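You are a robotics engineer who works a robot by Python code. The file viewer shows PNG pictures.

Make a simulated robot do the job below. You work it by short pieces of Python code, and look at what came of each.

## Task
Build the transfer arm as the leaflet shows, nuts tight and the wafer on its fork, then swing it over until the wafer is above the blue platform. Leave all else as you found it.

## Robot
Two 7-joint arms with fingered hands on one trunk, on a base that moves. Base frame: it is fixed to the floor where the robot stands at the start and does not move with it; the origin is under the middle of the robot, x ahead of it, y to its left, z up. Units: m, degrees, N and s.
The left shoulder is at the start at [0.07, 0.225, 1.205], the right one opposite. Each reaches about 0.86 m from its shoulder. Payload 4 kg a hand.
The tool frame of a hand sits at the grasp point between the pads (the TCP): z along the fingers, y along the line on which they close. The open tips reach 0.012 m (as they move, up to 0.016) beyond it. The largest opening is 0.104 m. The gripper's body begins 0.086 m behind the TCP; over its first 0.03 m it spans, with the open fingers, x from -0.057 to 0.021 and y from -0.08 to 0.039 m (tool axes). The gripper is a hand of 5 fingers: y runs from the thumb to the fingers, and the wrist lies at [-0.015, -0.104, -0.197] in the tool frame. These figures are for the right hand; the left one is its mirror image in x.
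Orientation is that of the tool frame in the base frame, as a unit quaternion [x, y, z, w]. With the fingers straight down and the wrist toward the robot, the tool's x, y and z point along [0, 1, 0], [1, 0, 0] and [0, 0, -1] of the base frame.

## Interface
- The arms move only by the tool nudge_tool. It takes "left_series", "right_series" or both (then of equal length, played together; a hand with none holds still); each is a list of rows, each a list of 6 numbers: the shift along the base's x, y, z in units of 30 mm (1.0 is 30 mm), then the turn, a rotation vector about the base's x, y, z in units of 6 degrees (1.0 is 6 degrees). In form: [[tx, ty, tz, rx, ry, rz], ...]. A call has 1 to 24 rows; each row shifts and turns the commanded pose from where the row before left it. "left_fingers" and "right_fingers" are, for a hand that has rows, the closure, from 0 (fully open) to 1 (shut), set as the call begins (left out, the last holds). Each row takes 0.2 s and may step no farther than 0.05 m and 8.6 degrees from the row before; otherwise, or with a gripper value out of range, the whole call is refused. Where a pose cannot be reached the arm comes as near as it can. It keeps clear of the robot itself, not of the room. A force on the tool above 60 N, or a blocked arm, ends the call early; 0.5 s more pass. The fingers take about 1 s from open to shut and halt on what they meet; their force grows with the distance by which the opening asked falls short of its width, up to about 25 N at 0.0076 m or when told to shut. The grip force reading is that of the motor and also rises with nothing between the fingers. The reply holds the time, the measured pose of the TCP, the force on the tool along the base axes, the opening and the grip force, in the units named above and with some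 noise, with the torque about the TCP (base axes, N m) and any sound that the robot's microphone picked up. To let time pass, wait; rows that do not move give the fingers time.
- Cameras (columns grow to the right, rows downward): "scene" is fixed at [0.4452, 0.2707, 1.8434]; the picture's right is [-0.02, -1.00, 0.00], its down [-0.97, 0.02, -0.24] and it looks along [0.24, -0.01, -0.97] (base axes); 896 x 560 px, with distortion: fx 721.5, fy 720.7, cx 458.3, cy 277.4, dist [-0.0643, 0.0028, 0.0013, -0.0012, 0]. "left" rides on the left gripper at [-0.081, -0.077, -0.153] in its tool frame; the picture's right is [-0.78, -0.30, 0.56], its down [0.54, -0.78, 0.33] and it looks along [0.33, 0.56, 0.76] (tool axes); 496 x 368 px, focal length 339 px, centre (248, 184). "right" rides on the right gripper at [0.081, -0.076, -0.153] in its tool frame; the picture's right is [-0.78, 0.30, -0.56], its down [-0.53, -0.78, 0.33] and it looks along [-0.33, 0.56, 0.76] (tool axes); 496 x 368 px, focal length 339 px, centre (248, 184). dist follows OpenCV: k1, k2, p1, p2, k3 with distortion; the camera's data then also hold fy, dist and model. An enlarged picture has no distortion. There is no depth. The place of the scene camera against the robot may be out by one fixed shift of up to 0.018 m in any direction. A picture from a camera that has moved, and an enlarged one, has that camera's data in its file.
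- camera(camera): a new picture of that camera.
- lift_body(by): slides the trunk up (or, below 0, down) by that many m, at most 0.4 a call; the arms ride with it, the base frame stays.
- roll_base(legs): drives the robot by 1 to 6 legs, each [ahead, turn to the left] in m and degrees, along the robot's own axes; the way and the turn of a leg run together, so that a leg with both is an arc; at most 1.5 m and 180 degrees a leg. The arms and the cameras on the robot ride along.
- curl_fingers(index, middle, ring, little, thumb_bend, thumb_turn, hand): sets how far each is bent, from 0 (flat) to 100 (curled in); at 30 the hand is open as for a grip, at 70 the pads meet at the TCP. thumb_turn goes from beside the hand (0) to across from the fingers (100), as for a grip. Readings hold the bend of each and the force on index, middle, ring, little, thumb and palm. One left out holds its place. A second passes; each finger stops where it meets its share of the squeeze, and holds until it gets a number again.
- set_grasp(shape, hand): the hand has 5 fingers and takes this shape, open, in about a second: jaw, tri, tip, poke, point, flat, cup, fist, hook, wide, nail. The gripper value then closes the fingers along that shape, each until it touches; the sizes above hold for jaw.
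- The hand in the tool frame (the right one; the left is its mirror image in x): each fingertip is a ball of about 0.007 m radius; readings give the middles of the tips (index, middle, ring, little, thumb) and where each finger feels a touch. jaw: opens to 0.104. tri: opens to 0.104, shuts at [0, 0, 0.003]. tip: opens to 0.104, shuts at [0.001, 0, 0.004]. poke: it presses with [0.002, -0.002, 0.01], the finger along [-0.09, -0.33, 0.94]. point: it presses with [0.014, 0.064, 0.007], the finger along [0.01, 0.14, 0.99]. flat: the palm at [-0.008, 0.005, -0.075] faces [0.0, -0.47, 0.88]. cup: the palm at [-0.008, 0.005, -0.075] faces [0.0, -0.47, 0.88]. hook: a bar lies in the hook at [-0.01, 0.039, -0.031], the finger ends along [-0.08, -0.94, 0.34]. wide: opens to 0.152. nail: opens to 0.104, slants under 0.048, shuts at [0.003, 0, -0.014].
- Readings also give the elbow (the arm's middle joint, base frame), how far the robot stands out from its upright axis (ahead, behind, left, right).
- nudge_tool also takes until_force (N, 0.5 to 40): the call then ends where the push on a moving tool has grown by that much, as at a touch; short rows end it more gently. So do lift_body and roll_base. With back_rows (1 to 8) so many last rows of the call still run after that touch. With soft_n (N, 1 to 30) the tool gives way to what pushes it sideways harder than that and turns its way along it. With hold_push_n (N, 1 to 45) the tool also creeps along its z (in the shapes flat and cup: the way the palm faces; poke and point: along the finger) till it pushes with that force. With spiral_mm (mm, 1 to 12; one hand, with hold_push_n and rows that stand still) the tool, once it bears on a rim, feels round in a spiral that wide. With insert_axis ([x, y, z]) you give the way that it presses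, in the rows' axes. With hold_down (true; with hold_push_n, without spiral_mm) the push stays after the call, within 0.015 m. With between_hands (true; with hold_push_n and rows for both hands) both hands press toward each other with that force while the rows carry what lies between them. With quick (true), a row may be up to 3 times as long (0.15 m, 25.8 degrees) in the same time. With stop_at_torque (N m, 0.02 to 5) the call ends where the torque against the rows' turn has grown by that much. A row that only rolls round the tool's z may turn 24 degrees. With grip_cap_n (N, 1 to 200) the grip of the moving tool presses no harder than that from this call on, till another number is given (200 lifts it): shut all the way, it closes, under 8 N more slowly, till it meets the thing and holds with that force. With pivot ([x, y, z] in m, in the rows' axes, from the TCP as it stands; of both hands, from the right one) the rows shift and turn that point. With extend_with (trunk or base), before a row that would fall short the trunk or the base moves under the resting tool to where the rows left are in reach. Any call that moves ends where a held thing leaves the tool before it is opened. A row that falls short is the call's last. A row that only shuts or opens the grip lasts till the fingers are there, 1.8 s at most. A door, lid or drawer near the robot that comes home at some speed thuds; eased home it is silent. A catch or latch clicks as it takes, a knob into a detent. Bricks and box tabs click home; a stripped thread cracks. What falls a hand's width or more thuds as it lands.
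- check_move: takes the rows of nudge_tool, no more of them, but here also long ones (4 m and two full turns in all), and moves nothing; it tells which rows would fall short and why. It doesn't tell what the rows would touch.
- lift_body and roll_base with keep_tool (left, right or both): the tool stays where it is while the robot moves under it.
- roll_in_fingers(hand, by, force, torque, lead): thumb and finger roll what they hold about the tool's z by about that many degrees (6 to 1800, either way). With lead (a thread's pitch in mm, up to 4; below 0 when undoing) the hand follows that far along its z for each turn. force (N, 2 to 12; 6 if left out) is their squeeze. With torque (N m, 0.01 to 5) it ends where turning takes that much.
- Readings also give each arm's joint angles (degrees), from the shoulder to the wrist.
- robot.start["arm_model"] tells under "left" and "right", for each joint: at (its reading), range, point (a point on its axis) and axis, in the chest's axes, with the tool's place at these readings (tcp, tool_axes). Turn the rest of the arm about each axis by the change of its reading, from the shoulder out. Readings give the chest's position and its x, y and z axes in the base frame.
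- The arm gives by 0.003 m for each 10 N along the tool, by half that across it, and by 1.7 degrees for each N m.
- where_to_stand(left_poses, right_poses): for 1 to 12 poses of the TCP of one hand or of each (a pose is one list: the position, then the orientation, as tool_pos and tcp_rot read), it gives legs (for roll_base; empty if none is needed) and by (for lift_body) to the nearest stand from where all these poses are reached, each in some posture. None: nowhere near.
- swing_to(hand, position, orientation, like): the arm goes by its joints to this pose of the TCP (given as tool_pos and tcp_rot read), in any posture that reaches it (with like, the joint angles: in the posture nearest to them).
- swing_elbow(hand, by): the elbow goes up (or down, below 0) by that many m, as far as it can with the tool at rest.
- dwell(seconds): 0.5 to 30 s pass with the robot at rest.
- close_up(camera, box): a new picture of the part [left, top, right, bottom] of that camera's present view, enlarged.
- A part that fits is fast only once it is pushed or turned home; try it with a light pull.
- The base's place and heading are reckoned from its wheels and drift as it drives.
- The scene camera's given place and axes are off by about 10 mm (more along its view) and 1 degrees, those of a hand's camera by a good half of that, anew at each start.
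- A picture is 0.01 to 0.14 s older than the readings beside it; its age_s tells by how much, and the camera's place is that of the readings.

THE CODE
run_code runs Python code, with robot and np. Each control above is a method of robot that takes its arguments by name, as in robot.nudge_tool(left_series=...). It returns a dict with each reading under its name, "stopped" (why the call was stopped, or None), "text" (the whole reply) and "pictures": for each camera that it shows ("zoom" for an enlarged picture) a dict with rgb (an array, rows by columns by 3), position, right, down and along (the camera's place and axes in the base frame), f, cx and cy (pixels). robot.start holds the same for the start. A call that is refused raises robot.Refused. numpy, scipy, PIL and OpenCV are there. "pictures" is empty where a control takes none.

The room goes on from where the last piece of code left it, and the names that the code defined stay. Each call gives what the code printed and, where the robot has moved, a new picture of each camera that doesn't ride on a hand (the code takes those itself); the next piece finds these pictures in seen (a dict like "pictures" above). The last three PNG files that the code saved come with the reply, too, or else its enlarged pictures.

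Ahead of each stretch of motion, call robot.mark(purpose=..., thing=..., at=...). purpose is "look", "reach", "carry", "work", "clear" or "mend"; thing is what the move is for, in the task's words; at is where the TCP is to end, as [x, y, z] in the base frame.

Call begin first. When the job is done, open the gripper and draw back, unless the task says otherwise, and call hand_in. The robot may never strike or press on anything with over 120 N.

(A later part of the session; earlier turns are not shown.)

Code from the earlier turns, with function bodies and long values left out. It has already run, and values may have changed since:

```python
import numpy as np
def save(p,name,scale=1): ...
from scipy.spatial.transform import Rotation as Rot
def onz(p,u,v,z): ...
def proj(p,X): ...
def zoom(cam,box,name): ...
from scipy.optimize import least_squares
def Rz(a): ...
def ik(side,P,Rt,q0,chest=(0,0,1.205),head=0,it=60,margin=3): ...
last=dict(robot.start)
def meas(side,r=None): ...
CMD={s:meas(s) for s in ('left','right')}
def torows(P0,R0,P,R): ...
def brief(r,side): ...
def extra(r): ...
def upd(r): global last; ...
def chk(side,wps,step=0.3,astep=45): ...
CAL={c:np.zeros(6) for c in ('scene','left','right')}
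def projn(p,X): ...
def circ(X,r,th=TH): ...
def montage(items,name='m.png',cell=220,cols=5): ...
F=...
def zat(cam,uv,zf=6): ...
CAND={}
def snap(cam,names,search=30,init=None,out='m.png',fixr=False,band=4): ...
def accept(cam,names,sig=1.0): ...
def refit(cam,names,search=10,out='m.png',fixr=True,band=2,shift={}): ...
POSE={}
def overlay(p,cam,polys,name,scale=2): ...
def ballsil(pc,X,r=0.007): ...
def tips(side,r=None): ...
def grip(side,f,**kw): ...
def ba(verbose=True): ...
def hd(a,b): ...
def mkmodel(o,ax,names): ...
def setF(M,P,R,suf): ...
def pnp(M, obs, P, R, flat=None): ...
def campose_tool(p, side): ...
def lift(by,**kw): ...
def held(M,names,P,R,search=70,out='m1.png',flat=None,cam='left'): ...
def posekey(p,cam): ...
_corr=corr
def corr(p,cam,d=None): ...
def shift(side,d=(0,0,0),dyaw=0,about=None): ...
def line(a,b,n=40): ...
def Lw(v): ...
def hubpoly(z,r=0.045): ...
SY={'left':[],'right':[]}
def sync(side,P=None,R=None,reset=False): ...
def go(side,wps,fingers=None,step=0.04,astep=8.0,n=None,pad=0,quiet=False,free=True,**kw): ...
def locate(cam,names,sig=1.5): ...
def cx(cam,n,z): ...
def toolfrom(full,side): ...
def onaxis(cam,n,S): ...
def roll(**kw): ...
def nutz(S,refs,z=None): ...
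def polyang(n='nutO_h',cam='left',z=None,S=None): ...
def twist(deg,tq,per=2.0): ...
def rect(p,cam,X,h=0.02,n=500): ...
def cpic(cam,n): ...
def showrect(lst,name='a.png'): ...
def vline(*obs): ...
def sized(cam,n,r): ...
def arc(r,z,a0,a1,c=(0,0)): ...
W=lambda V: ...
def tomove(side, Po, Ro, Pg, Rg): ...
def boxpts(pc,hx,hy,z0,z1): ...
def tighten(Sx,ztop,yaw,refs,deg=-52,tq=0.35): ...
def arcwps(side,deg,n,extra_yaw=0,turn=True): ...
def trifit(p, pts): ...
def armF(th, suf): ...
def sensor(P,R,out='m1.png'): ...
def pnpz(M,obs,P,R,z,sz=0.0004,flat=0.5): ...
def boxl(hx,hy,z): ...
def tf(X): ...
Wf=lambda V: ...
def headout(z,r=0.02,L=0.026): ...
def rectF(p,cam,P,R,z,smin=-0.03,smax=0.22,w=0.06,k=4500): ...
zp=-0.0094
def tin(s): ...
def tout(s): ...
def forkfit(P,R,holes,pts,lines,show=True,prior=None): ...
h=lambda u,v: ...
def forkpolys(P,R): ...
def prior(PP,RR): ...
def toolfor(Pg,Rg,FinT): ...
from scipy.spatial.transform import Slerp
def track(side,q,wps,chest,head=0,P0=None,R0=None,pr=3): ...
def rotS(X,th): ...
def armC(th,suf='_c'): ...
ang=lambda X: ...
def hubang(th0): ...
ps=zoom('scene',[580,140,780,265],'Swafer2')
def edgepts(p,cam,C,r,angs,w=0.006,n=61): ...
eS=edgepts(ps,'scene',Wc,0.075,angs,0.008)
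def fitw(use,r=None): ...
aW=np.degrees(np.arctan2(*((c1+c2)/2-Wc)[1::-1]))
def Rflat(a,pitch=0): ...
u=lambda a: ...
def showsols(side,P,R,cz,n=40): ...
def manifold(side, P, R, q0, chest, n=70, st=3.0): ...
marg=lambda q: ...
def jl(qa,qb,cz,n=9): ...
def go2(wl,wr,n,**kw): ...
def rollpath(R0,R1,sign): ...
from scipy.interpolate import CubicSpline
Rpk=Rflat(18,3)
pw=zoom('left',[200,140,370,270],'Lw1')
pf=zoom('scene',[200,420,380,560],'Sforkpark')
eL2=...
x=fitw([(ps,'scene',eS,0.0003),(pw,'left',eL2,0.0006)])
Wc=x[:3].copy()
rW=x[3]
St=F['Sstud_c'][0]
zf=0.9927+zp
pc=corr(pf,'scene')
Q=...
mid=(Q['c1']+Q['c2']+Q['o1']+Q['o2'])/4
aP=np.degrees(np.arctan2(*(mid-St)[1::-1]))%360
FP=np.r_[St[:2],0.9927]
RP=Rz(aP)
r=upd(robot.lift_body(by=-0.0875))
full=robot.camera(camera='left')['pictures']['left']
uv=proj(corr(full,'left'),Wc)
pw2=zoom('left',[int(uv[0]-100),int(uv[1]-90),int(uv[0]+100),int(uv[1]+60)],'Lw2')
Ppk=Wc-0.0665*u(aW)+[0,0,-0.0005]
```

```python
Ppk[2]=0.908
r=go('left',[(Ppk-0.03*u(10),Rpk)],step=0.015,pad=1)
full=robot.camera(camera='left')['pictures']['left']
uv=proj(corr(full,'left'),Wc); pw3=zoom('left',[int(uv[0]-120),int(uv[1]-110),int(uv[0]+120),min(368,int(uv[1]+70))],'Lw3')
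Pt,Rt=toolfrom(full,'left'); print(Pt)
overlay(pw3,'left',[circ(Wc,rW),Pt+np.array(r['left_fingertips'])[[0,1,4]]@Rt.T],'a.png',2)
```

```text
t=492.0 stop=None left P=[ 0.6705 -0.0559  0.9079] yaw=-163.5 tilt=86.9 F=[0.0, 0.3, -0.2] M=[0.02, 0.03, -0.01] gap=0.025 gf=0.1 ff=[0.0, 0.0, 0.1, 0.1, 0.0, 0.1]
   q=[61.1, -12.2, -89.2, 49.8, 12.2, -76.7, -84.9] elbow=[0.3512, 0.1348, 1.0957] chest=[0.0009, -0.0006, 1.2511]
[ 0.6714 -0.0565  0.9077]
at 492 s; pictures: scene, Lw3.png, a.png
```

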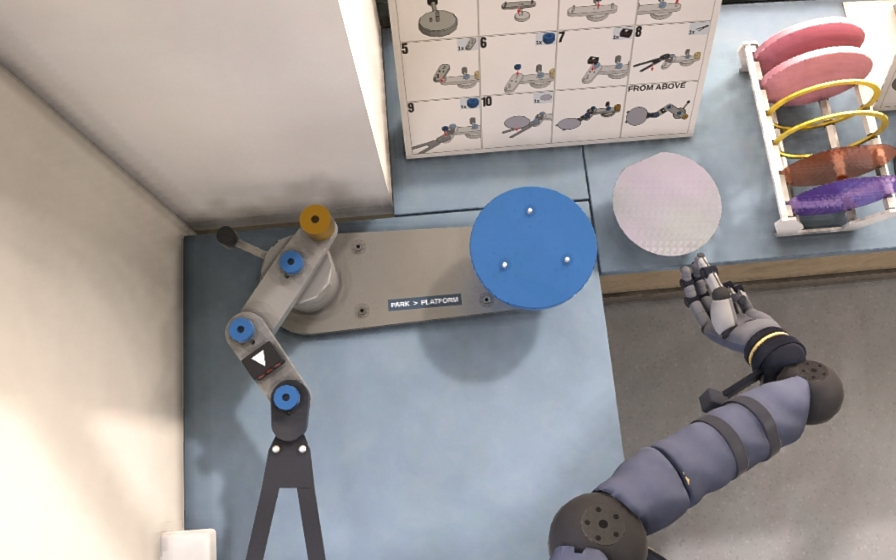

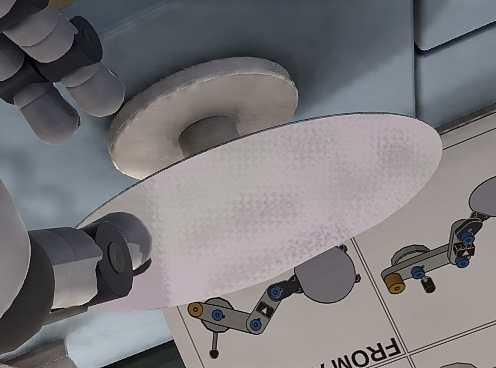

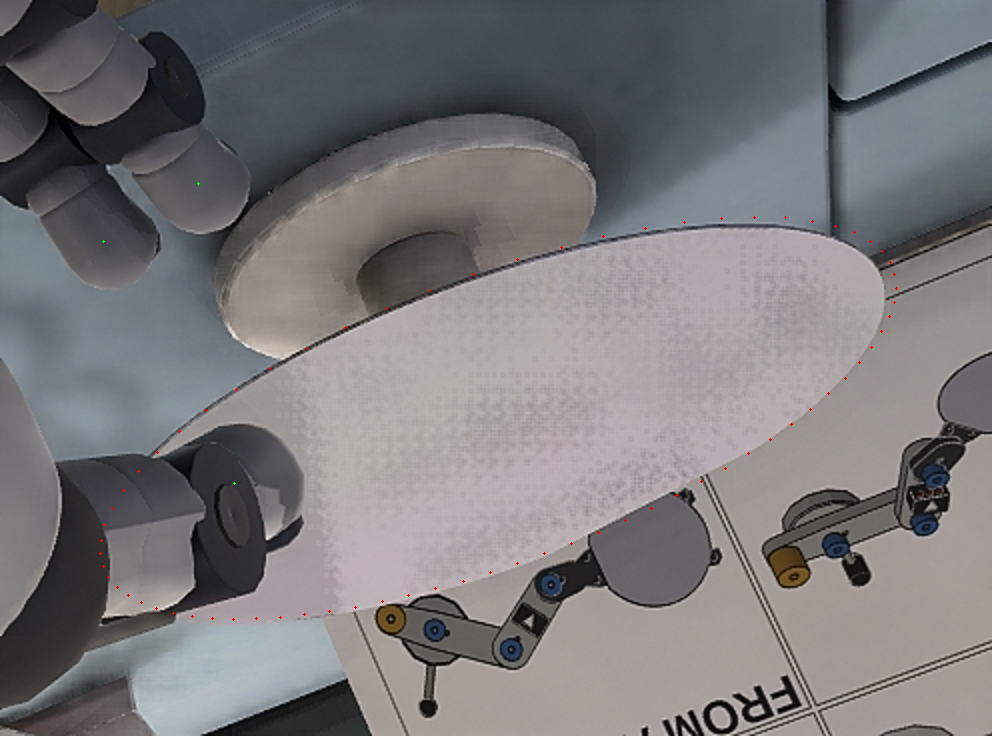

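```python
r=go('left',[(Ppk,Rpk)],step=0.005,until_force=2,free=False)
if not r['stopped']:
    r=upd(robot.nudge_tool(left_series=[[0.]*6]*5,left_fingers=1.0,grip_cap_n=7.5)); brief(r,'left'); extra(r); print(r['left_fingertips'],r.get('left_touch'))
full=robot.camera(camera='left')['pictures']['left']; overlay(full,'left',[circ(Wc,rW)],'b.png',2)
ps2=zoom('scene',[580,140,780,300],'Swafer3'); overlay(ps2,'scene',[circ(Wc,rW)],'a.png',1)
```

```text
t=493.8 stop=None left P=[ 0.699  -0.0488  0.9083] yaw=-163.5 tilt=86.9 F=[0.3, 0.1, 0.3] M=[0.01, 0.02, -0.03] gap=0.025 gf=0.1 ff=[0.0, 0.0, 0.0, 0.0, 0.0, 0.0]
   q=[62.3, -14.6, -88.0, 40.9, 13.2, -70.6, -87.9] elbow=[0.3481, 0.1202, 1.1056] chest=[0.0008, -0.0003, 1.2511]
t=495.9 stop=None left P=[ 0.6991 -0.0488  0.9083] yaw=-164.2 tilt=87.1 F=[0.1, -1.0, -1.0] M=[-0.01, -0.02, 0.02] gap=0.0 gf=7.3 ff=[2.8, 4.3, 0.0, 0.0, 7.2, 0.1]
   q=[62.3, -14.6, -88.0, 41.0, 13.2, -70.6, -87.9] elbow=[0.3486, 0.1246, 1.108] chest=[0.0008, -0.0003, 1.2511]
[[-0.008, 0.007, 0.0036], [0.0086, 0.0044, 0.0054], [0.0247, -0.0063, -0.062], [0.0365, -0.0073, -0.068], [0.0004, -0.0066, 0.0027]] [[-0.0072, 0.0008, 0.0027], [0.0087, -0.0005, 0.0038], None, None, [0.0004, -0.0004, 0.0039]]
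at 496 s; pictures: scene, b.png, Swafer3.png, a.png
```

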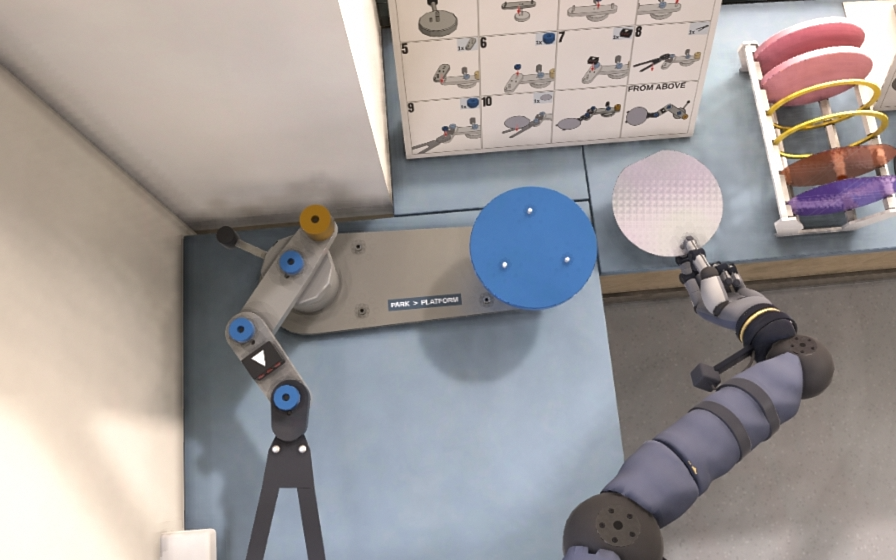

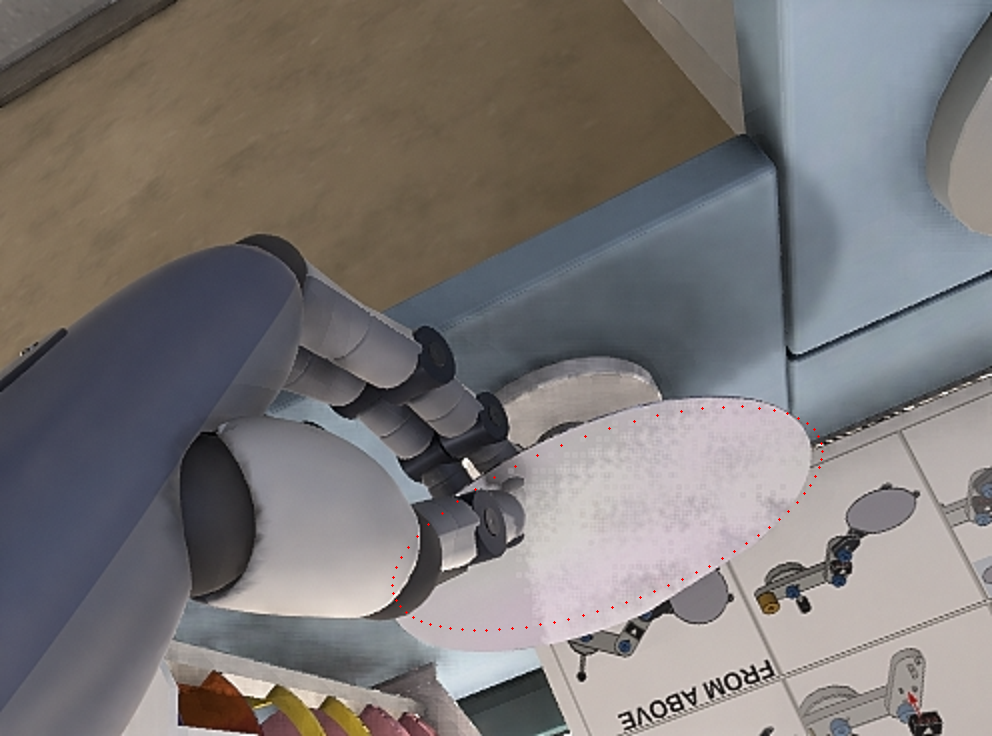

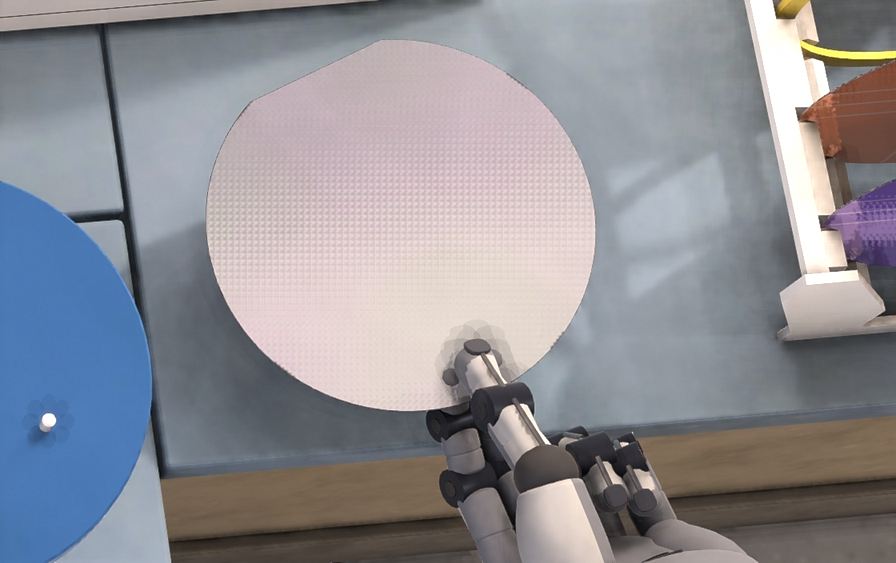

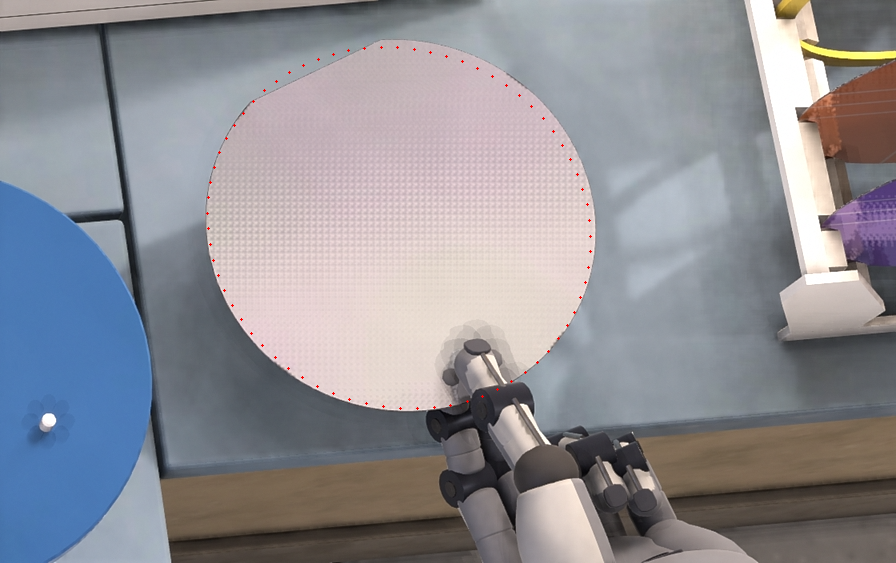

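```python
robot.mark(purpose='carry',thing='wafer',at=[0.306,0.461,0.984])
r=lift(0.17); print(r['left_fingertips'],r.get('left_touch'),r['trunk travel left (down, up)'])
full=robot.camera(camera='left')['pictures']['left']; save(full,'b.png',2)
pw4=zoom('left',[185,175,425,350],'Lw4'); save(pw4,'a.png',2)
fs=robot.camera(camera='scene')['pictures']['scene']; uv=proj(corr(fs,'scene'),Wc+[0,0,0.175])
ps4=zoom('scene',[int(uv[0]-130),int(uv[1]-82),int(uv[0]+130),int(uv[1]+82)],'Swafer4')
```

```text
t=498.4 stop=None left P=[ 0.6981 -0.0483  1.0771] yaw=-164.6 tilt=86.9 F=[0.1, -0.2, -0.7] M=[-0.02, -0.01, 0.03] gap=0.0 gf=7.5 ff=[3.8, 4.0, 0.0, 0.1, 7.5, 0.1]
   q=[62.3, -14.7, -88.3, 40.9, 13.4, -70.5, -87.7] elbow=[0.349, 0.1235, 1.2768] chest=[0.0014, -0.0009, 1.4221]
CMD [ 0.6995 -0.0491  1.078 ]
[[-0.008, 0.007, 0.0036], [0.0089, 0.0045, 0.0043], [0.0249, -0.0047, -0.0665], [0.037, -0.005, -0.0706], [0.0004, -0.0066, 0.0027]] [[-0.0099, 0.0021, 0.0046], [0.008, -0.0004, 0.0046], None, None, [0.0005, -0.0006, 0.003]] [-0.916, 0.024]
at 498 s; pictures: scene, Lw4.png, a.png, Swafer4.png
```

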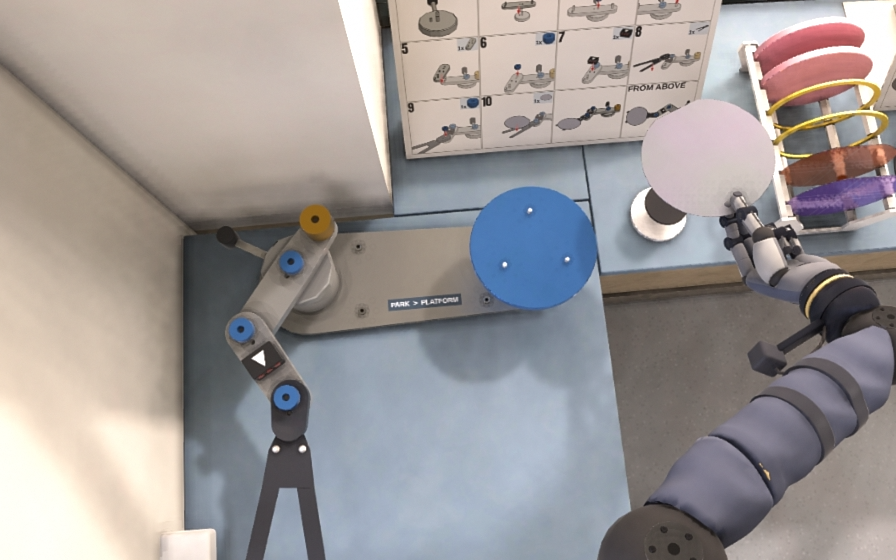

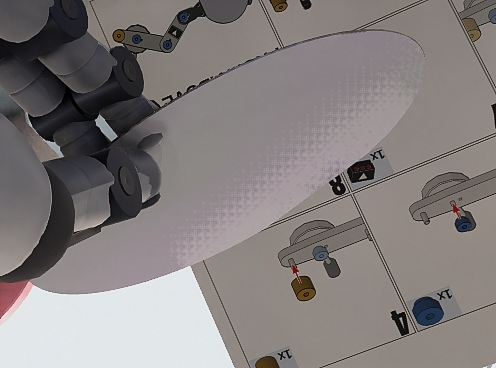

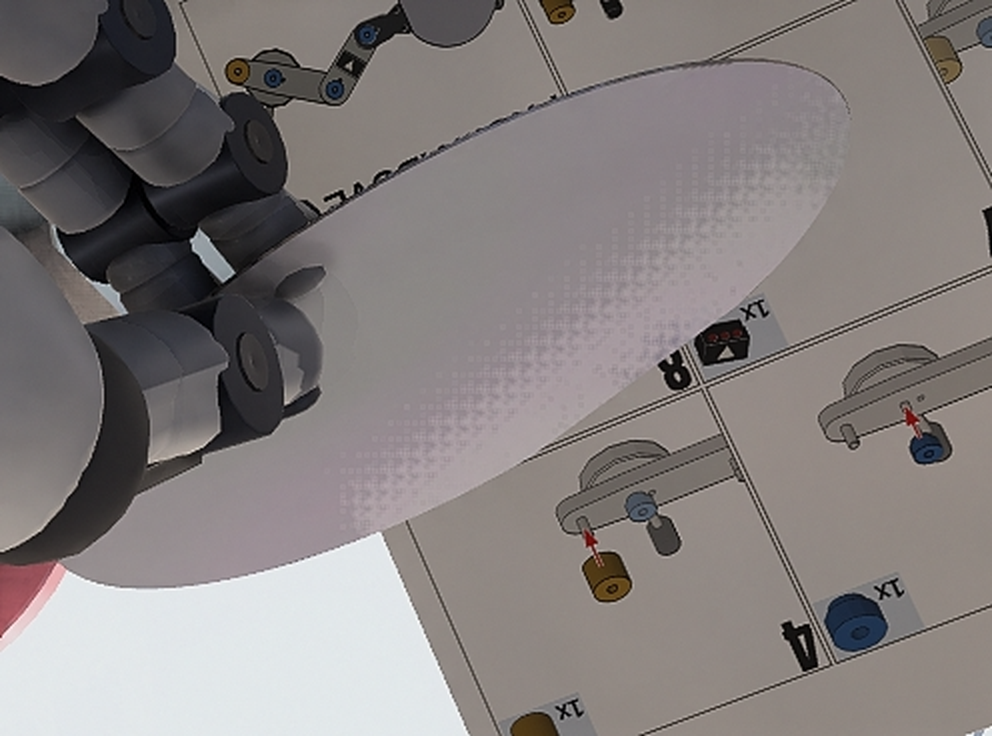

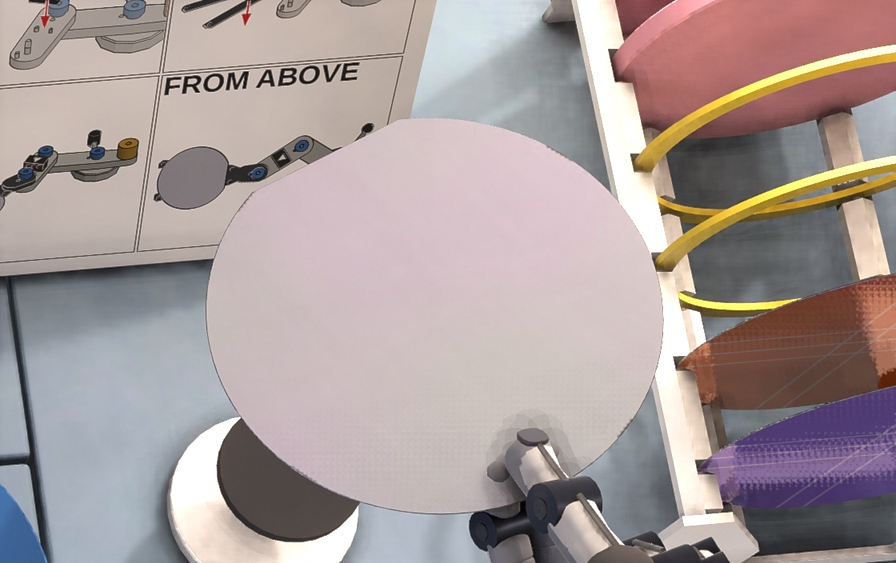

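```python
def wfit(P,R,edges,corners=(),r=0.0747,prior=None):
    # wafer frame: x toward the flat, z up
    def res(x):
        RR=Rot.from_rotvec(x[3:]).as_matrix()@R; PP=P+x[:3]; e=[]
        a=np.radians(np.arange(0,360.1,0.5)); C=PP+np.c_[r*np.cos(a),r*np.sin(a),0*a]@RR.T
        for p,cam,E,sg in edges:
            uv=projn(corr(p,cam),C)
            for q in E:
                i=min(np.argmin(np.linalg.norm(uv-q,axis=1)),len(uv)-2); t=uv[i+1]-uv[i]; t/=np.linalg.norm(t); d=q-uv[i]; e.append((d[0]*t[1]-d[1]*t[0])/sg)
        for p,cam,sgn,uv,sg in corners:
            e+=list((projn(corr(p,cam),PP+RR@np.array([np.sqrt(r*r-0.0285**2),sgn*0.0285,0]))[0]-uv)/sg)
        e+=[x[5]/0.3]
        if prior: e+=list(prior(PP,RR))
        return np.array(e)
    s=least_squares(res,np.zeros(6),x_scale=1e-3,loss='soft_l1'); x=s.x; RR=Rot.from_rotvec(x[3:]).as_matrix()@R
    sd=np.sqrt(np.diag(np.linalg.inv(s.jac.T@s.jac)))
    print('wafer',P+x[:3],'ypr',Rot.from_matrix(RR).as_euler('ZYX',degrees=True).round(2),'res %.2f'%np.abs(s.fun).mean(),'sd',(sd[:3]*1000).round(2),np.degrees(sd[3:]).round(2))
    return P+x[:3],RR
eL4=np.array([h(*q) for q in [(330,213),(400,174),(500,125),(600,87),(680,67),(750,61),(810,72),(843,96),(850,125),(835,185),(795,245),(740,298),(470,489),(400,524),(300,561),(220,581),(150,588),(100,581),(68,565)]])
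eS4=np.array([(206,312),(213,255),(232,212),(214,368),(242,421),(295,471),(360,502),(440,514),(600,459),(640,405),(663,322),(652,258),(610,191),(555,151),(490,126),(440,118)],float)
Pw,Rw=wfit(Wc+[0,0,0.165],Rz(aW),[(pw4,'left',eL4,1.0),(ps4,'scene',eS4,1.5)],[(ps4,'scene',1,(252,192),2),(ps4,'scene',-1,(399,119),2)])
def wpoly(P,R,r=0.0747):
    a=np.radians(np.arange(22.4,338,4)); return P+np.vstack([np.c_[r*np.cos(a),r*np.sin(a),0*a],np.linspace([0.069,-0.0285,0],[0.069,0.0285,0],10)])@R.T
overlay(pw4,'left',[wpoly(Pw,Rw)],'a.png',2); overlay(ps4,'scene',[wpoly(Pw,Rw)],'b.png',1)
Pt,Rt=toolfrom(full,'left'); WinT=(Rt.T@(Pw-Pt),Rt.T@Rw); print(WinT, 'TCP in wafer',Rw.T@(Pt-Pw))
```

```text
wafer [ 0.76   -0.0245  1.0695] ypr [23.45  7.65 -6.19] res 1.29 sd [0.35 0.25 0.22] [0.2  0.13 0.47]
(array([-0.0047,  0.0032,  0.0652]), array([[-0.0939, -0.9881, -0.1223],
       [ 0.0805,  0.1149, -0.9901],
       [ 0.9923, -0.1027,  0.0686]])) TCP in wafer [-0.0654  0.0017 -0.0019]
at 498 s; pictures: a.png, b.png
```

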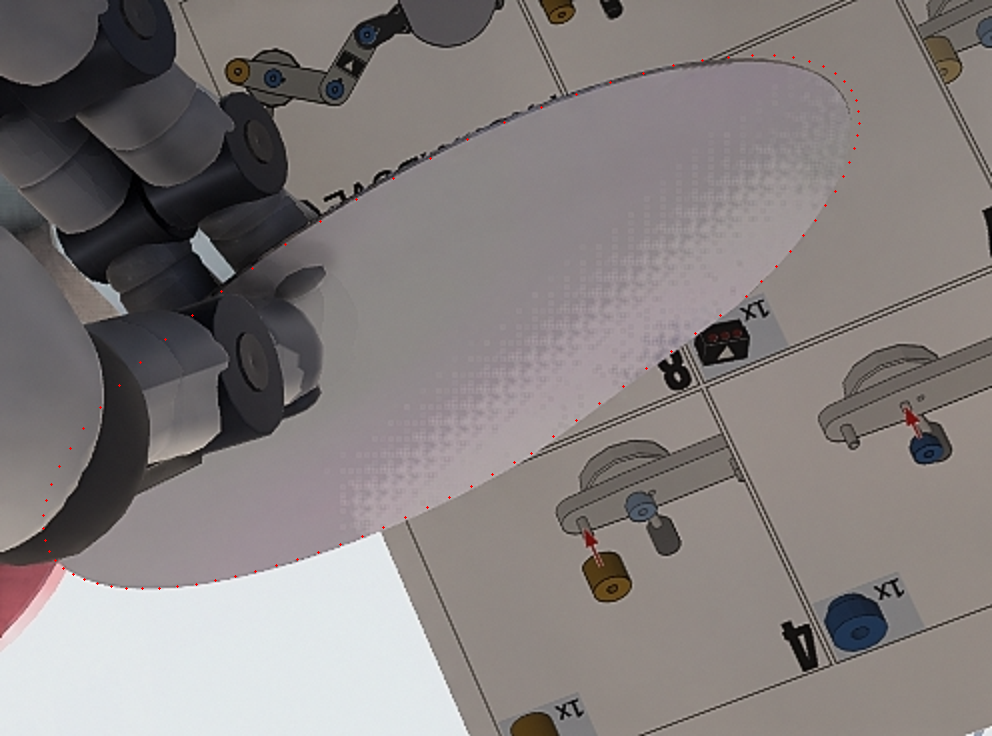

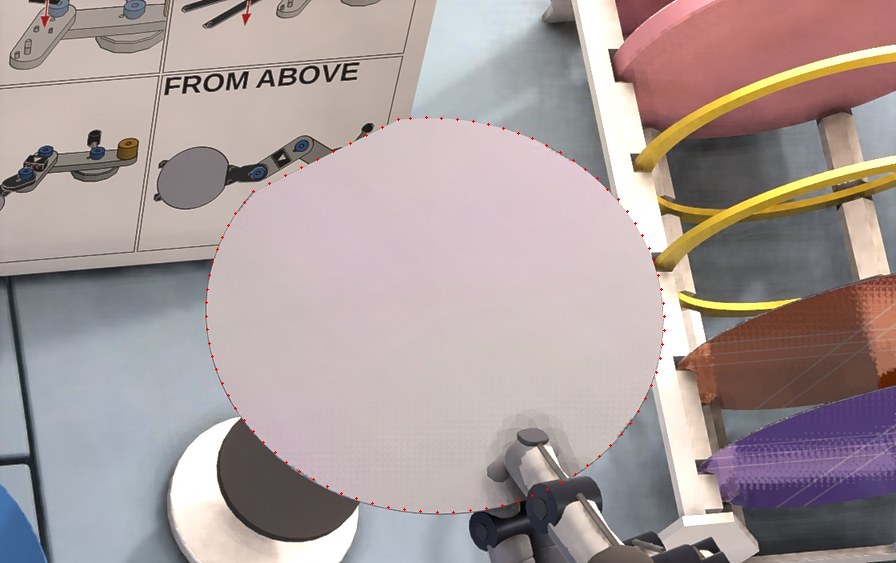

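```python
Wg=FP+RP@np.array([0.132,0,zp+0.0008]); RWg=Rz(aP-180)
Pg,Rg=toolfor(Wg,RWg,WinT); print(Wg,Pg,Rg.round(3),'cam',Pg+Rg@[-0.081,-0.077,-0.153],'wrist',Pg+Rg@[0.015,-0.104,-0.197])
def arcend(d,t):
    a=np.radians(t); return np.array([d*np.sin(a)/a,d*(1-np.cos(a))/a,0]) if t else np.array([d,0,0])
for d,t in [(-0.22,15),(-0.25,15),(-0.28,15),(-0.22,22),(-0.25,20)]:
    B=arcend(d,t); H=Rz(t)
    for dx in (0,-0.045):
        Pl=H.T@(Pg+[dx,0,0]-B); Rl=H.T@Rg
        m=manifold('left',Pl,Rl,np.array([60,50,-110,80,0,-15,-80.]),(0,0,1.422),n=60)
        ys=[(H@s[1][3]+B)[1] for s in m]
        print((d,t),B.round(3),dx,len(m),'elbow y %.3f..%.3f'%(min(ys),max(ys)) if m else '',m[0][0].round(0) if m else '',m[len(m)//2][0].round(0),m[-1][0].round(0) if m else '')
print([(k,last[k]) for k in last if 'robot' in k])
```

```text
[0.373  0.4606 0.9841] [0.3076 0.463  0.9822] [[-0.104  0.082  0.991]
 [-0.987  0.114 -0.113]
 [-0.122 -0.99   0.069]] cam [0.1581 0.5515 1.0579] wrist [0.1023 0.4586 1.0698]
(-0.22, 15) [-0.217 -0.029  0.   ] 0 77 elbow y 0.463..0.495 [  75.   44. -143.   75.  -58.  -32.  -21.] [ 36.  53. -73.  75. -36.  -7. -83.] [  23.   49.  -51.   75.   36.   -7. -168.]
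(-0.22, 15) [-0.217 -0.029  0.   ] -0.045 80 elbow y 0.464..0.509 [  76.   50. -143.   83.  -59.  -35.  -26.] [ 26.  58. -65.  82. -40.  -8. -83.] [  11.   52.  -41.   83.   34.   -8. -169.]
(-0.25, 15) [-0.247 -0.033  0.   ] 0 79 elbow y 0.458..0.480 [  75.   40. -142.   68.  -60.  -29.  -16.] [ 40.  49. -76.  68. -35.  -5. -82.] [  32.   47.  -60.   68.   41.   -5. -169.]
(-0.25, 15) [-0.247 -0.033  0.   ] -0.045 78 elbow y 0.462..0.497 [  75.   47. -142.   77.  -59.  -32.  -23.] [ 32.  55. -70.  77. -37.  -7. -83.] [  20.   50.  -49.   77.   36.   -7. -168.]
(-0.28, 15) [-0.277 -0.036  0.   ] 0 85 elbow y 0.444..0.462 [  74.   36. -142.   61.  -64.  -26.   -8.] [ 44.  45. -78.  61. -40.  -2. -77.] [  41.   44.  -71.   61.   47.   -2. -168.]
(-0.28, 15) [-0.277 -0.036  0.   ] -0.045 79 elbow y 0.458..0.483 [  75.   43. -142.   71.  -61.  -30.  -17.] [ 38.  51. -74.  71. -38.  -5. -81.] [  29.   49.  -58.   71.   39.   -5. -167.]
(-0.22, 22) [-0.215 -0.042  0.   ] 0 80 elbow y 0.454..0.472 [  76.   35. -143.   67.  -64.  -28.  -14.] [ 45.  45. -81.  67. -37.  -3. -82.] [  39.   44.  -71.   67.   42.   -3. -167.]
(-0.22, 22) [-0.215 -0.042  0.   ] -0.045 79 elbow y 0.458..0.489 [  76.   41. -144.   76.  -62.  -32.  -20.] [ 38.  51. -77.  76. -39.  -5. -83.] [  29.   49.  -61.   76.   39.   -5. -169.]
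(-0.25, 20) [-0.245 -0.043  0.   ] 0 86 elbow y 0.446..0.461 [  75.   34. -142.   62.  -66.  -26.   -9.] [ 46.  43. -80.  62. -40.  -1. -79.] [  43.   42.  -76.   62.   48.   -1. -169.]
(-0.25, 20) [-0.245 -0.043  0.   ] -0.045 79 elbow y 0.456..0.480 [  76.   40. -142.   72.  -63.  -30.  -18.] [ 40.  50. -77.  72. -39.  -4. -82.] [  33.   48.  -64.   72.   40.   -4. -167.]
[('robot x, y, heading', [0.0005, -0.0029, 0.1])]
at 498 s; pictures: none, as the robot has not moved
```

```python
for d,t,cz in [(-0.25,15,1.36),(-0.28,15,1.36),(-0.28,15,1.30),(-0.25,20,1.36),(-0.25,20,1.30),(-0.28,20,1.30),(-0.28,20,1.25)]:
    B=arcend(d,t); H=Rz(t)
    for dx in (0,-0.045):
        Pl=H.T@(Pg+[dx,0,0]-B); Rl=H.T@Rg
        m=manifold('left',Pl,Rl,np.array([60,50,-110,80,0,-15,-80.]),(0,0,cz),n=60)
        ys=[(H@s[1][3]+B)[1] for s in m]
        print((d,t,cz),dx,'elbow y %.3f..%.3f'%(min(ys),max(ys)),'min|q6| %.0f'%min(abs(s[0][5]) for s in m),m[0][0].round(0),m[-1][0].round(0))
```

```text
(-0.25, 15, 1.36) 0 elbow y 0.476..0.503 min|q6| 10 [  85.   47. -142.   80.  -52.  -25.  -28.] [  31.   52.  -53.   80.   41.  -14. -167.]
(-0.25, 15, 1.36) -0.045 elbow y 0.478..0.515 min|q6| 11 [  86.   54. -143.   89.  -52.  -28.  -33.] [  18.   56.  -42.   89.   38.  -15. -168.]
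(-0.28, 15, 1.36) 0 elbow y 0.470..0.488 min|q6| 7 [  84.   42. -143.   74.  -56.  -23.  -20.] [  39.   50.  -63.   74.   46.  -12. -168.]
(-0.28, 15, 1.36) -0.045 elbow y 0.475..0.504 min|q6| 10 [  85.   50. -142.   83.  -53.  -25.  -29.] [  27.   54.  -51.   83.   41.  -14. -168.]
(-0.28, 15, 1.3) 0 elbow y 0.485..0.504 min|q6| 11 [  95.   47. -144.   83.  -45.  -19.  -32.] [  41.   54.  -58.   83.   47.  -20. -168.]
(-0.28, 15, 1.3) -0.045 elbow y 0.489..0.516 min|q6| 13 [  95.   55. -143.   92.  -42.  -20.  -42.] [  28.   59.  -47.   92.   44.  -22. -168.]
(-0.25, 20, 1.36) 0 elbow y 0.469..0.486 min|q6| 7 [  85.   39. -144.   75.  -57.  -23.  -20.] [  43.   48.  -69.   75.   46.  -11. -168.]
(-0.25, 20, 1.36) -0.045 elbow y 0.474..0.500 min|q6| 9 [  86.   47. -143.   84.  -55.  -26.  -28.] [  33.   54.  -59.   84.   41.  -13. -167.]
(-0.25, 20, 1.3) 0 elbow y 0.484..0.501 min|q6| 10 [  94.   45. -143.   84.  -47.  -18.  -33.] [  46.   53.  -66.   84.   48.  -19. -167.]
(-0.25, 20, 1.3) -0.045 elbow y 0.487..0.512 min|q6| 12 [  95.   52. -143.   93.  -45.  -20.  -41.] [  34.   58.  -55.   93.   45.  -20. -167.]
(-0.28, 20, 1.3) 0 elbow y 0.467..0.486 min|q6| 7 [  93.   40. -143.   77.  -53.  -16.  -22.] [  54.   50.  -76.   77.   53.  -16. -168.]
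(-0.28, 20, 1.3) -0.045 elbow y 0.482..0.500 min|q6| 10 [  94.   47. -143.   86.  -48.  -19.  -33.] [  43.   55.  -63.   86.   48.  -19. -168.]
(-0.28, 20, 1.25) 0 elbow y 0.474..0.495 min|q6| 8 [ 101.   43. -144.   83.  -43.  -13.  -32.] [  58.   53.  -74.   83.   55.  -22. -168.]
(-0.28, 20, 1.25) -0.045 elbow y 0.492..0.507 min|q6| 11 [ 102.   51. -143.   92.  -35.  -14.  -47.] [  47.   59.  -62.   92.   51.  -24. -168.]
at 498 s; pictures: none, as the robot has not moved
```

```python
r=upd(robot.roll_base(legs=[[-0.25,15]])); brief(r,'left'); extra(r); print(r['robot x, y, heading'],r['left_fingertips'],r.get('left_touch'),r['stands out'])
for s in ('left','right'): CMD[s]=meas(s); SY[s]=[]
full=robot.camera(camera='left')['pictures']['left']; save(full,'b.png',2)
Pt,Rt=toolfrom(full,'left'); Pw,Rw=Pt+Rt@WinT[0],Rt@WinT[1]
pw5=zoom('left',[185,175,425,350],'Lw5'); overlay(pw5,'left',[wpoly(Pw,Rw)],'a.png',2)
```

```text
t=500.9 stop=None left P=[0.4394 0.1011 1.0778] yaw=-147.6 tilt=87.0 F=[0.8, 0.0, -0.3] M=[0.01, 0.0, 0.02] gap=0.0 gf=7.7 ff=[3.4, 4.3, 0.0, 0.0, 7.4, 0.1]
   q=[62.4, -15.1, -88.1, 40.2, 13.5, -70.6, -87.6] elbow=[0.0555, 0.1725, 1.2774] chest=[-0.2489, -0.0327, 1.4213]
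[-0.2452, -0.0357, 15.3] [[-0.0092, 0.0074, 0.004], [0.0089, 0.0045, 0.0043], [0.0249, -0.0047, -0.0665], [0.037, -0.005, -0.0706], [0.0004, -0.0066, 0.0027]] [[-0.0095, 0.0017, 0.0039], [0.0074, -0.0002, 0.0057], None, None, [0.0004, 0.0003, 0.0029]] [0.717, 0.27, 0.308, 0.586]
at 501 s; pictures: scene, b.png, Lw5.png, a.png
```

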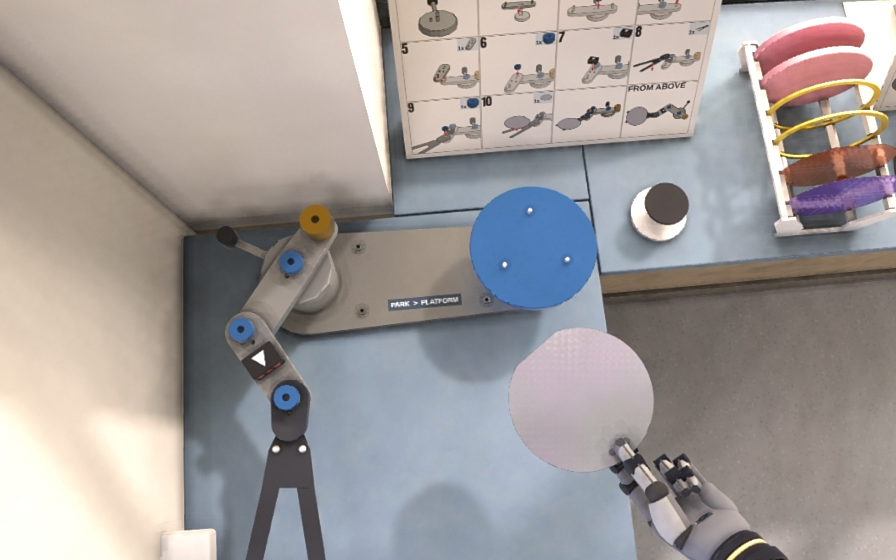

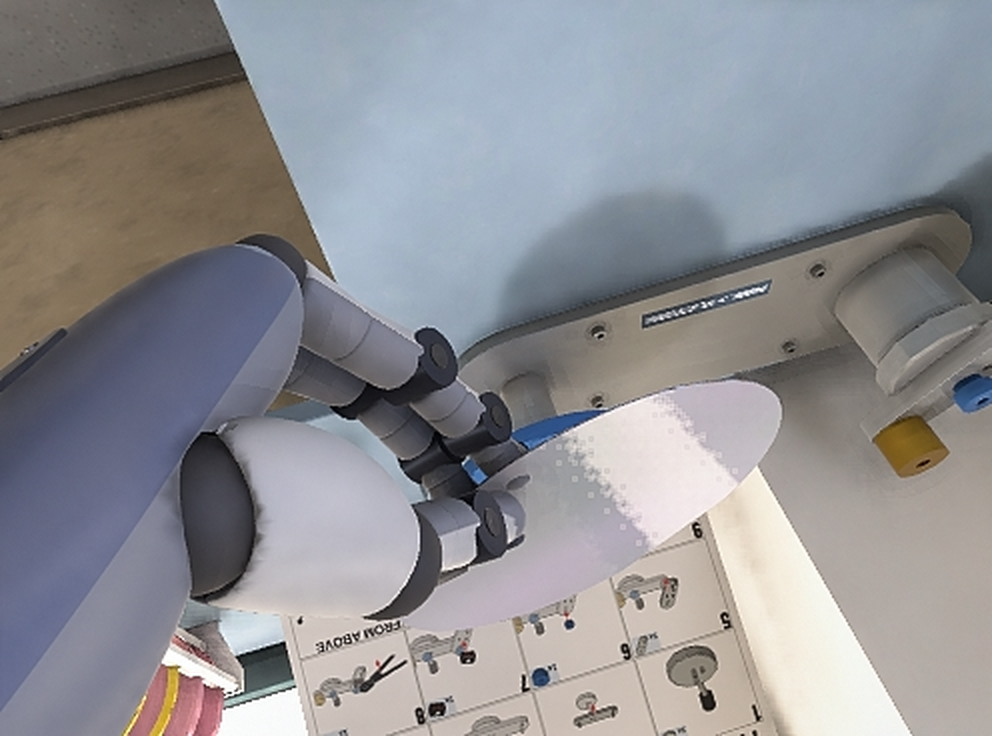

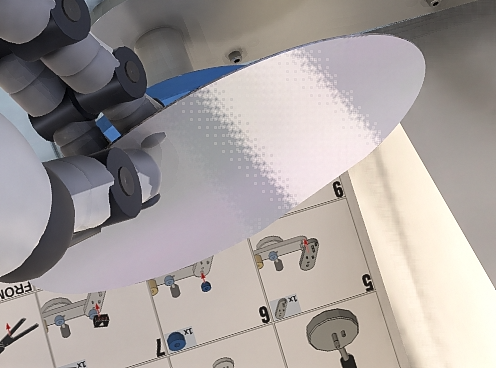

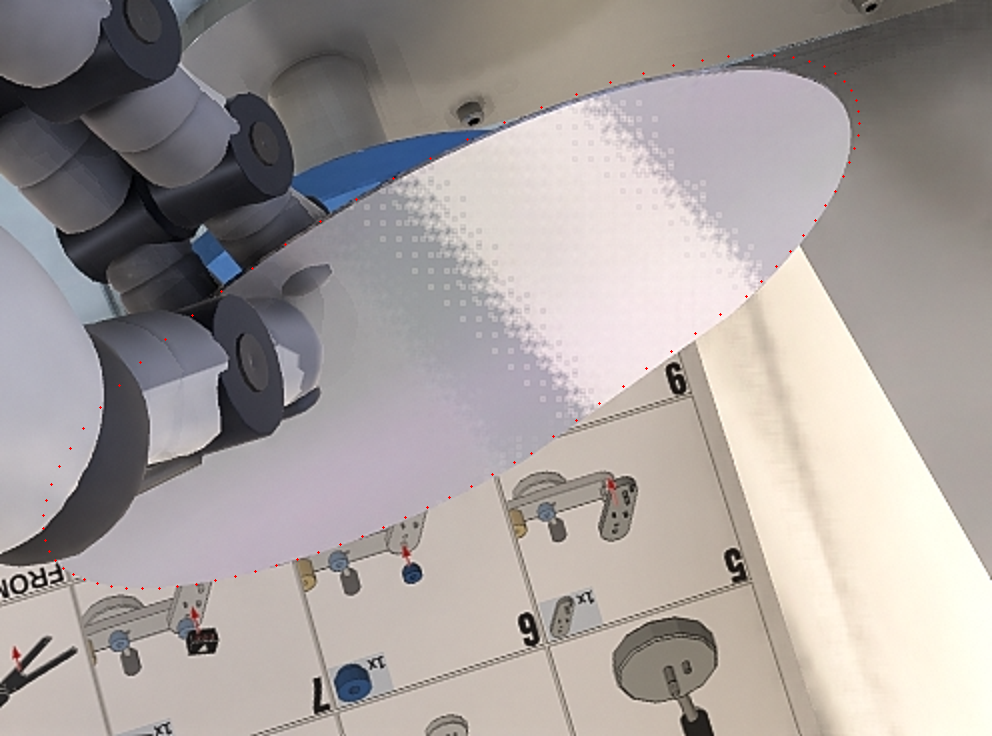

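```python
def locate2(cam,names,sig=1.5,sp=0.006,sr=0.01,tilt=0.0015):
    cs=[CAND[(cam,n)] for n in names]; key=posekey(cs[0]['p'],cam); p0=cs[0]['p']
    def res(d):
        e=[(projn(_corr(c['p'],cam,CAL[cam]+d),F[c['name']][0])[0]-c['uv'])/sig for c in cs]
        a=_corr(p0,cam,CAL[cam]+d); b=_corr(p0,cam,CAL[cam])
        Ra=np.c_[a['right'],a['down'],a['along']]; Rb=np.c_[b['right'],b['down'],b['along']]; w=Rot.from_matrix(Ra@Rb.T).as_rotvec(); t=a['position']-b['position']
        return np.r_[np.concatenate(e),t/[sp,sp,0.001],w/[tilt,tilt,sr]]
    s=least_squares(res,np.zeros(6),x_scale=1e-3,loss='soft_l1'); POSE[key]=s.x; n=2*len(cs)
    print('locate2 res',s.fun[:n].round(1),'shift mm',(s.fun[n:n+3]*[sp,sp,0.001]*1000).round(1),'rot',np.degrees(s.fun[n+3:]*[tilt,tilt,sr]).round(2))
names=['bolt1','bolt2','bolt4','nut1','cw1_c']
full=snap('left',names,search=45,out='m1.png',band=3)
```

```text
at 501 s; pictures: m1.png
```

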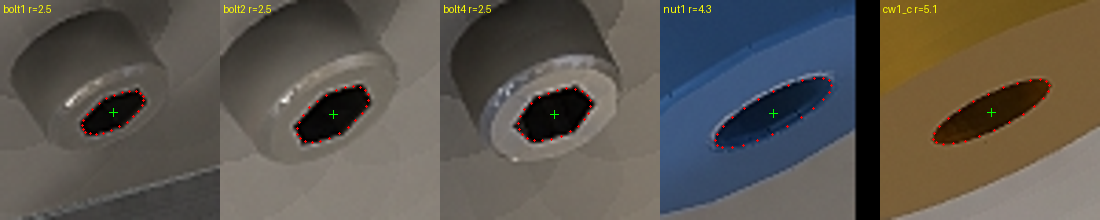

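```python
locate2('left',names)
Pt,Rt=toolfrom(full,'left'); Pm,Rm=meas('left'); print(Pt,Pm,np.degrees(Rot.from_matrix(Rt@Rm.T).as_rotvec()))
pw5=zoom('left',[185,175,425,350],'Lw5')
fs=robot.camera(camera='scene')['pictures']['scene']; ps5=zoom('scene',[450,315,710,480],'Swafer5'); 
Pw,Rw=Pt+Rt@WinT[0],Rt@WinT[1]; overlay(ps5,'scene',[wpoly(Pw,Rw)],'b.png',1)
```

```text
locate2 res [-0.2  0.2 -0.1  0.1  0.1 -0.1  0.6  0.4 -0.4 -1. ] shift mm [-2.5 -0.9 -0.4] rot [-0.02  0.03 -0.15]
[0.437  0.1005 1.077 ] [0.4394 0.1011 1.0778] [-0.1     0.0507 -0.2687]
at 501 s; pictures: Lw5.png, Swafer5.png, b.png
```

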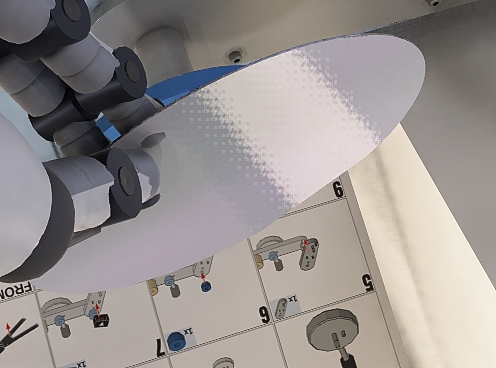

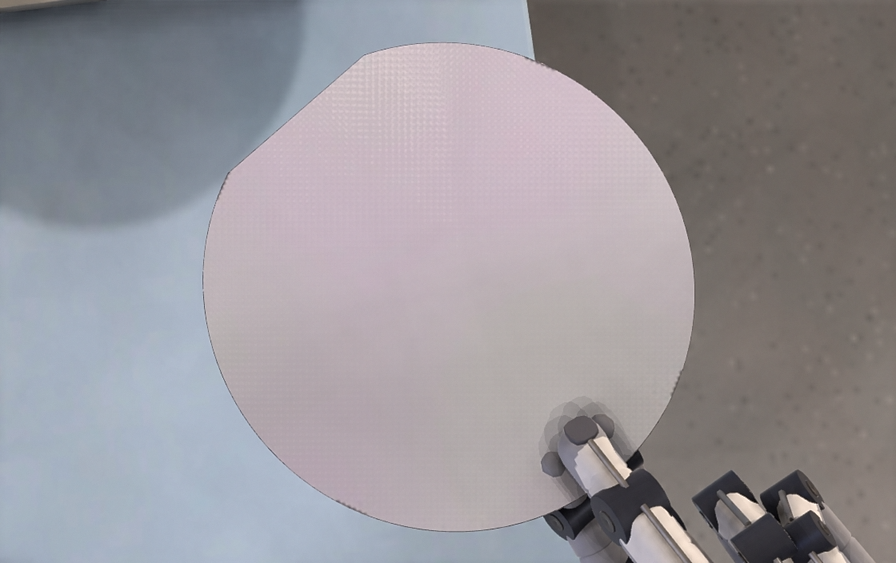

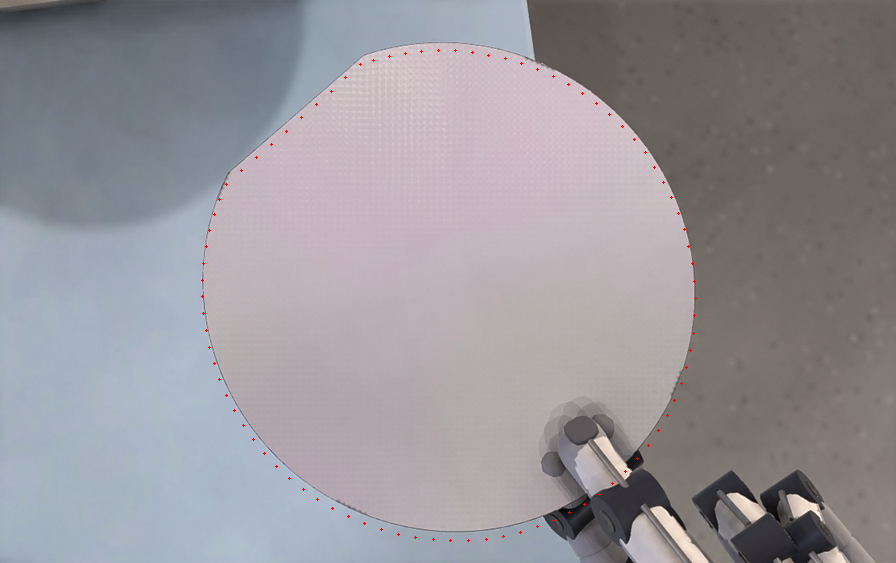

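```python
P,R=CMD['left']; sl=Slerp([0,1],Rot.from_matrix([R,Rg]))
Ph=Pg+[0,0,0.026]
cs=CubicSpline([0,0.45,0.8,1],[P,[0.372,0.28,1.072],[0.318,0.43,1.048],Ph])
ts=np.linspace(0,1,21)[1:]; ss=0.5*ts+0.5*(3*ts**2-2*ts**3)
Ps=[cs(s) for s in ss]; Rs=[sl(min(1,s/0.9)).as_matrix() for s in ss]
rows=torows(P,R,Ps,Rs)+[[0.]*6]
ck=robot.check_move(left_series=rows); print(ck['text'][-500:])
q=np.array(last['left_joint angles']); ch=np.array(last['chest position'])
for i,(Pp,Rp) in enumerate(zip(Ps,Rs)):
    q,e,pts=ik('left',Pp,Rp,q,chest=ch,head=15.3)
    if i%3==1: print(i,Pp.round(3),q.round(0),'%.4f'%e,'el',pts[3].round(2),'wr',pts[5].round(2))
```

```text
every row is in reach
left fingertips at the last pose, as now bent (base frame): [[0.313, 0.474, 1.003], [0.311, 0.456, 1.003], [0.239, 0.447, 1.005], [0.234, 0.435, 1.004], [0.31, 0.463, 1.015]]
1 [0.433 0.116 1.076] [ 62. -10. -89.  48.  13. -71. -88.] 0.0000 el [0.05 0.2  1.27] wr [0.28 0.   1.19]
4 [0.415 0.164 1.074] [ 62.   4. -91.  66.  11. -70. -89.] 0.0000 el [0.04 0.28 1.26] wr [0.24 0.07 1.18]
7 [0.386 0.243 1.073] [ 62.  22. -94.  82.   8. -63. -91.] 0.0000 el [-0.    0.38  1.27] wr [0.2  0.17 1.17]
10 [0.352 0.335 1.069] [ 62.  40. -97.  90.   4. -47. -94.] 0.0000 el [-0.07  0.45  1.3 ] wr [0.16 0.28 1.17]
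13 [0.325 0.411 1.055] [ 60.  51. -97.  88.  -4. -27. -95.] 0.0000 el [-0.12  0.49  1.31] wr [0.12 0.38 1.15]
16 [0.31  0.453 1.032] [ 53.  54. -90.  79. -17. -11. -92.] 0.0001 el [-0.15  0.49  1.3 ] wr [0.1  0.45 1.12]
19 [0.308 0.463 1.008] [ 46.  52. -83.  73. -23.  -7. -91.] 0.0000 el [-0.15  0.48  1.27] wr [0.1  0.46 1.1 ]
at 501 s; pictures: scene
```

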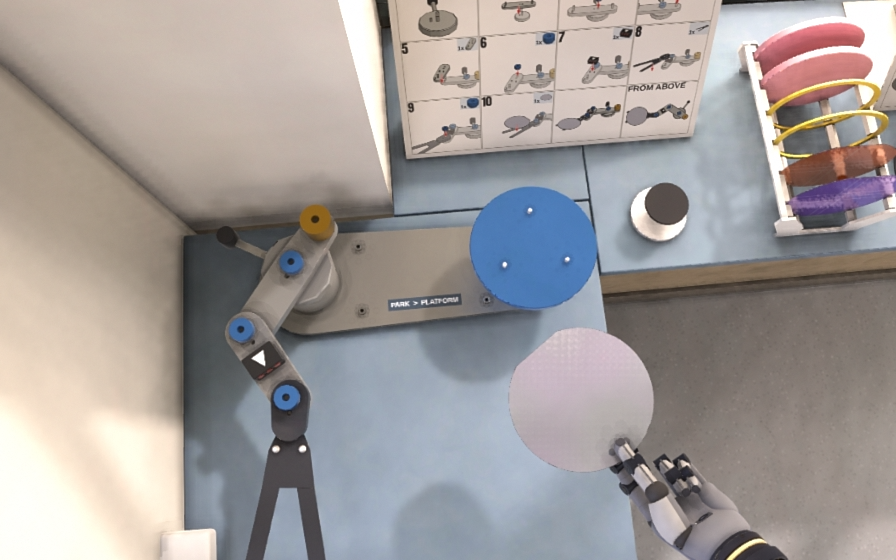

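```python
r=upd(robot.nudge_tool(left_series=rows)); brief(r,'left'); extra(r); print(r['left_fingertips'],r.get('left_touch'),r['stands out'])
CMD['left']=(Ps[-1],Rs[-1]); SY['left']=[]; sync('left')
full=robot.camera(camera='left')['pictures']['left']; save(full,'b.png',2)
Pt,Rt=toolfrom(full,'left'); Pw,Rw=Pt+Rt@WinT[0],Rt@WinT[1]
pw6=zoom('left',[185,160,445,350],'Lw6'); overlay(pw6,'left',[wpoly(Pw,Rw)]+forkpolys(FP,RP),'a.png',2)
ps6=zoom('scene',[190,420,414,560],'Swafer6')
```

```text
t=505.4 stop=None left P=[0.3066 0.4636 1.0079] yaw=56.3 tilt=93.7 F=[-0.8, 0.1, -0.2] M=[-0.02, -0.02, 0.0] gap=0.0 gf=7.3 ff=[3.7, 4.1, 0.0, 0.0, 7.5, 0.0]
   q=[45.8, 52.5, -82.1, 73.3, -21.6, -7.0, -91.8] elbow=[-0.151, 0.4818, 1.2711] chest=[-0.2476, -0.0332, 1.422]
[[-0.0087, 0.0062, 0.0038], [0.0089, 0.0045, 0.0043], [0.0249, -0.0047, -0.0665], [0.037, -0.005, -0.0706], [0.0004, -0.0066, 0.0027]] [[-0.009, 0.0008, 0.0046], [0.0094, -0.0004, 0.0047], None, None, [0.0008, -0.0013, 0.0036]] [0.685, 0.27, 0.542, 0.586]
at 505 s; pictures: scene, Lw6.png, a.png, Swafer6.png
```

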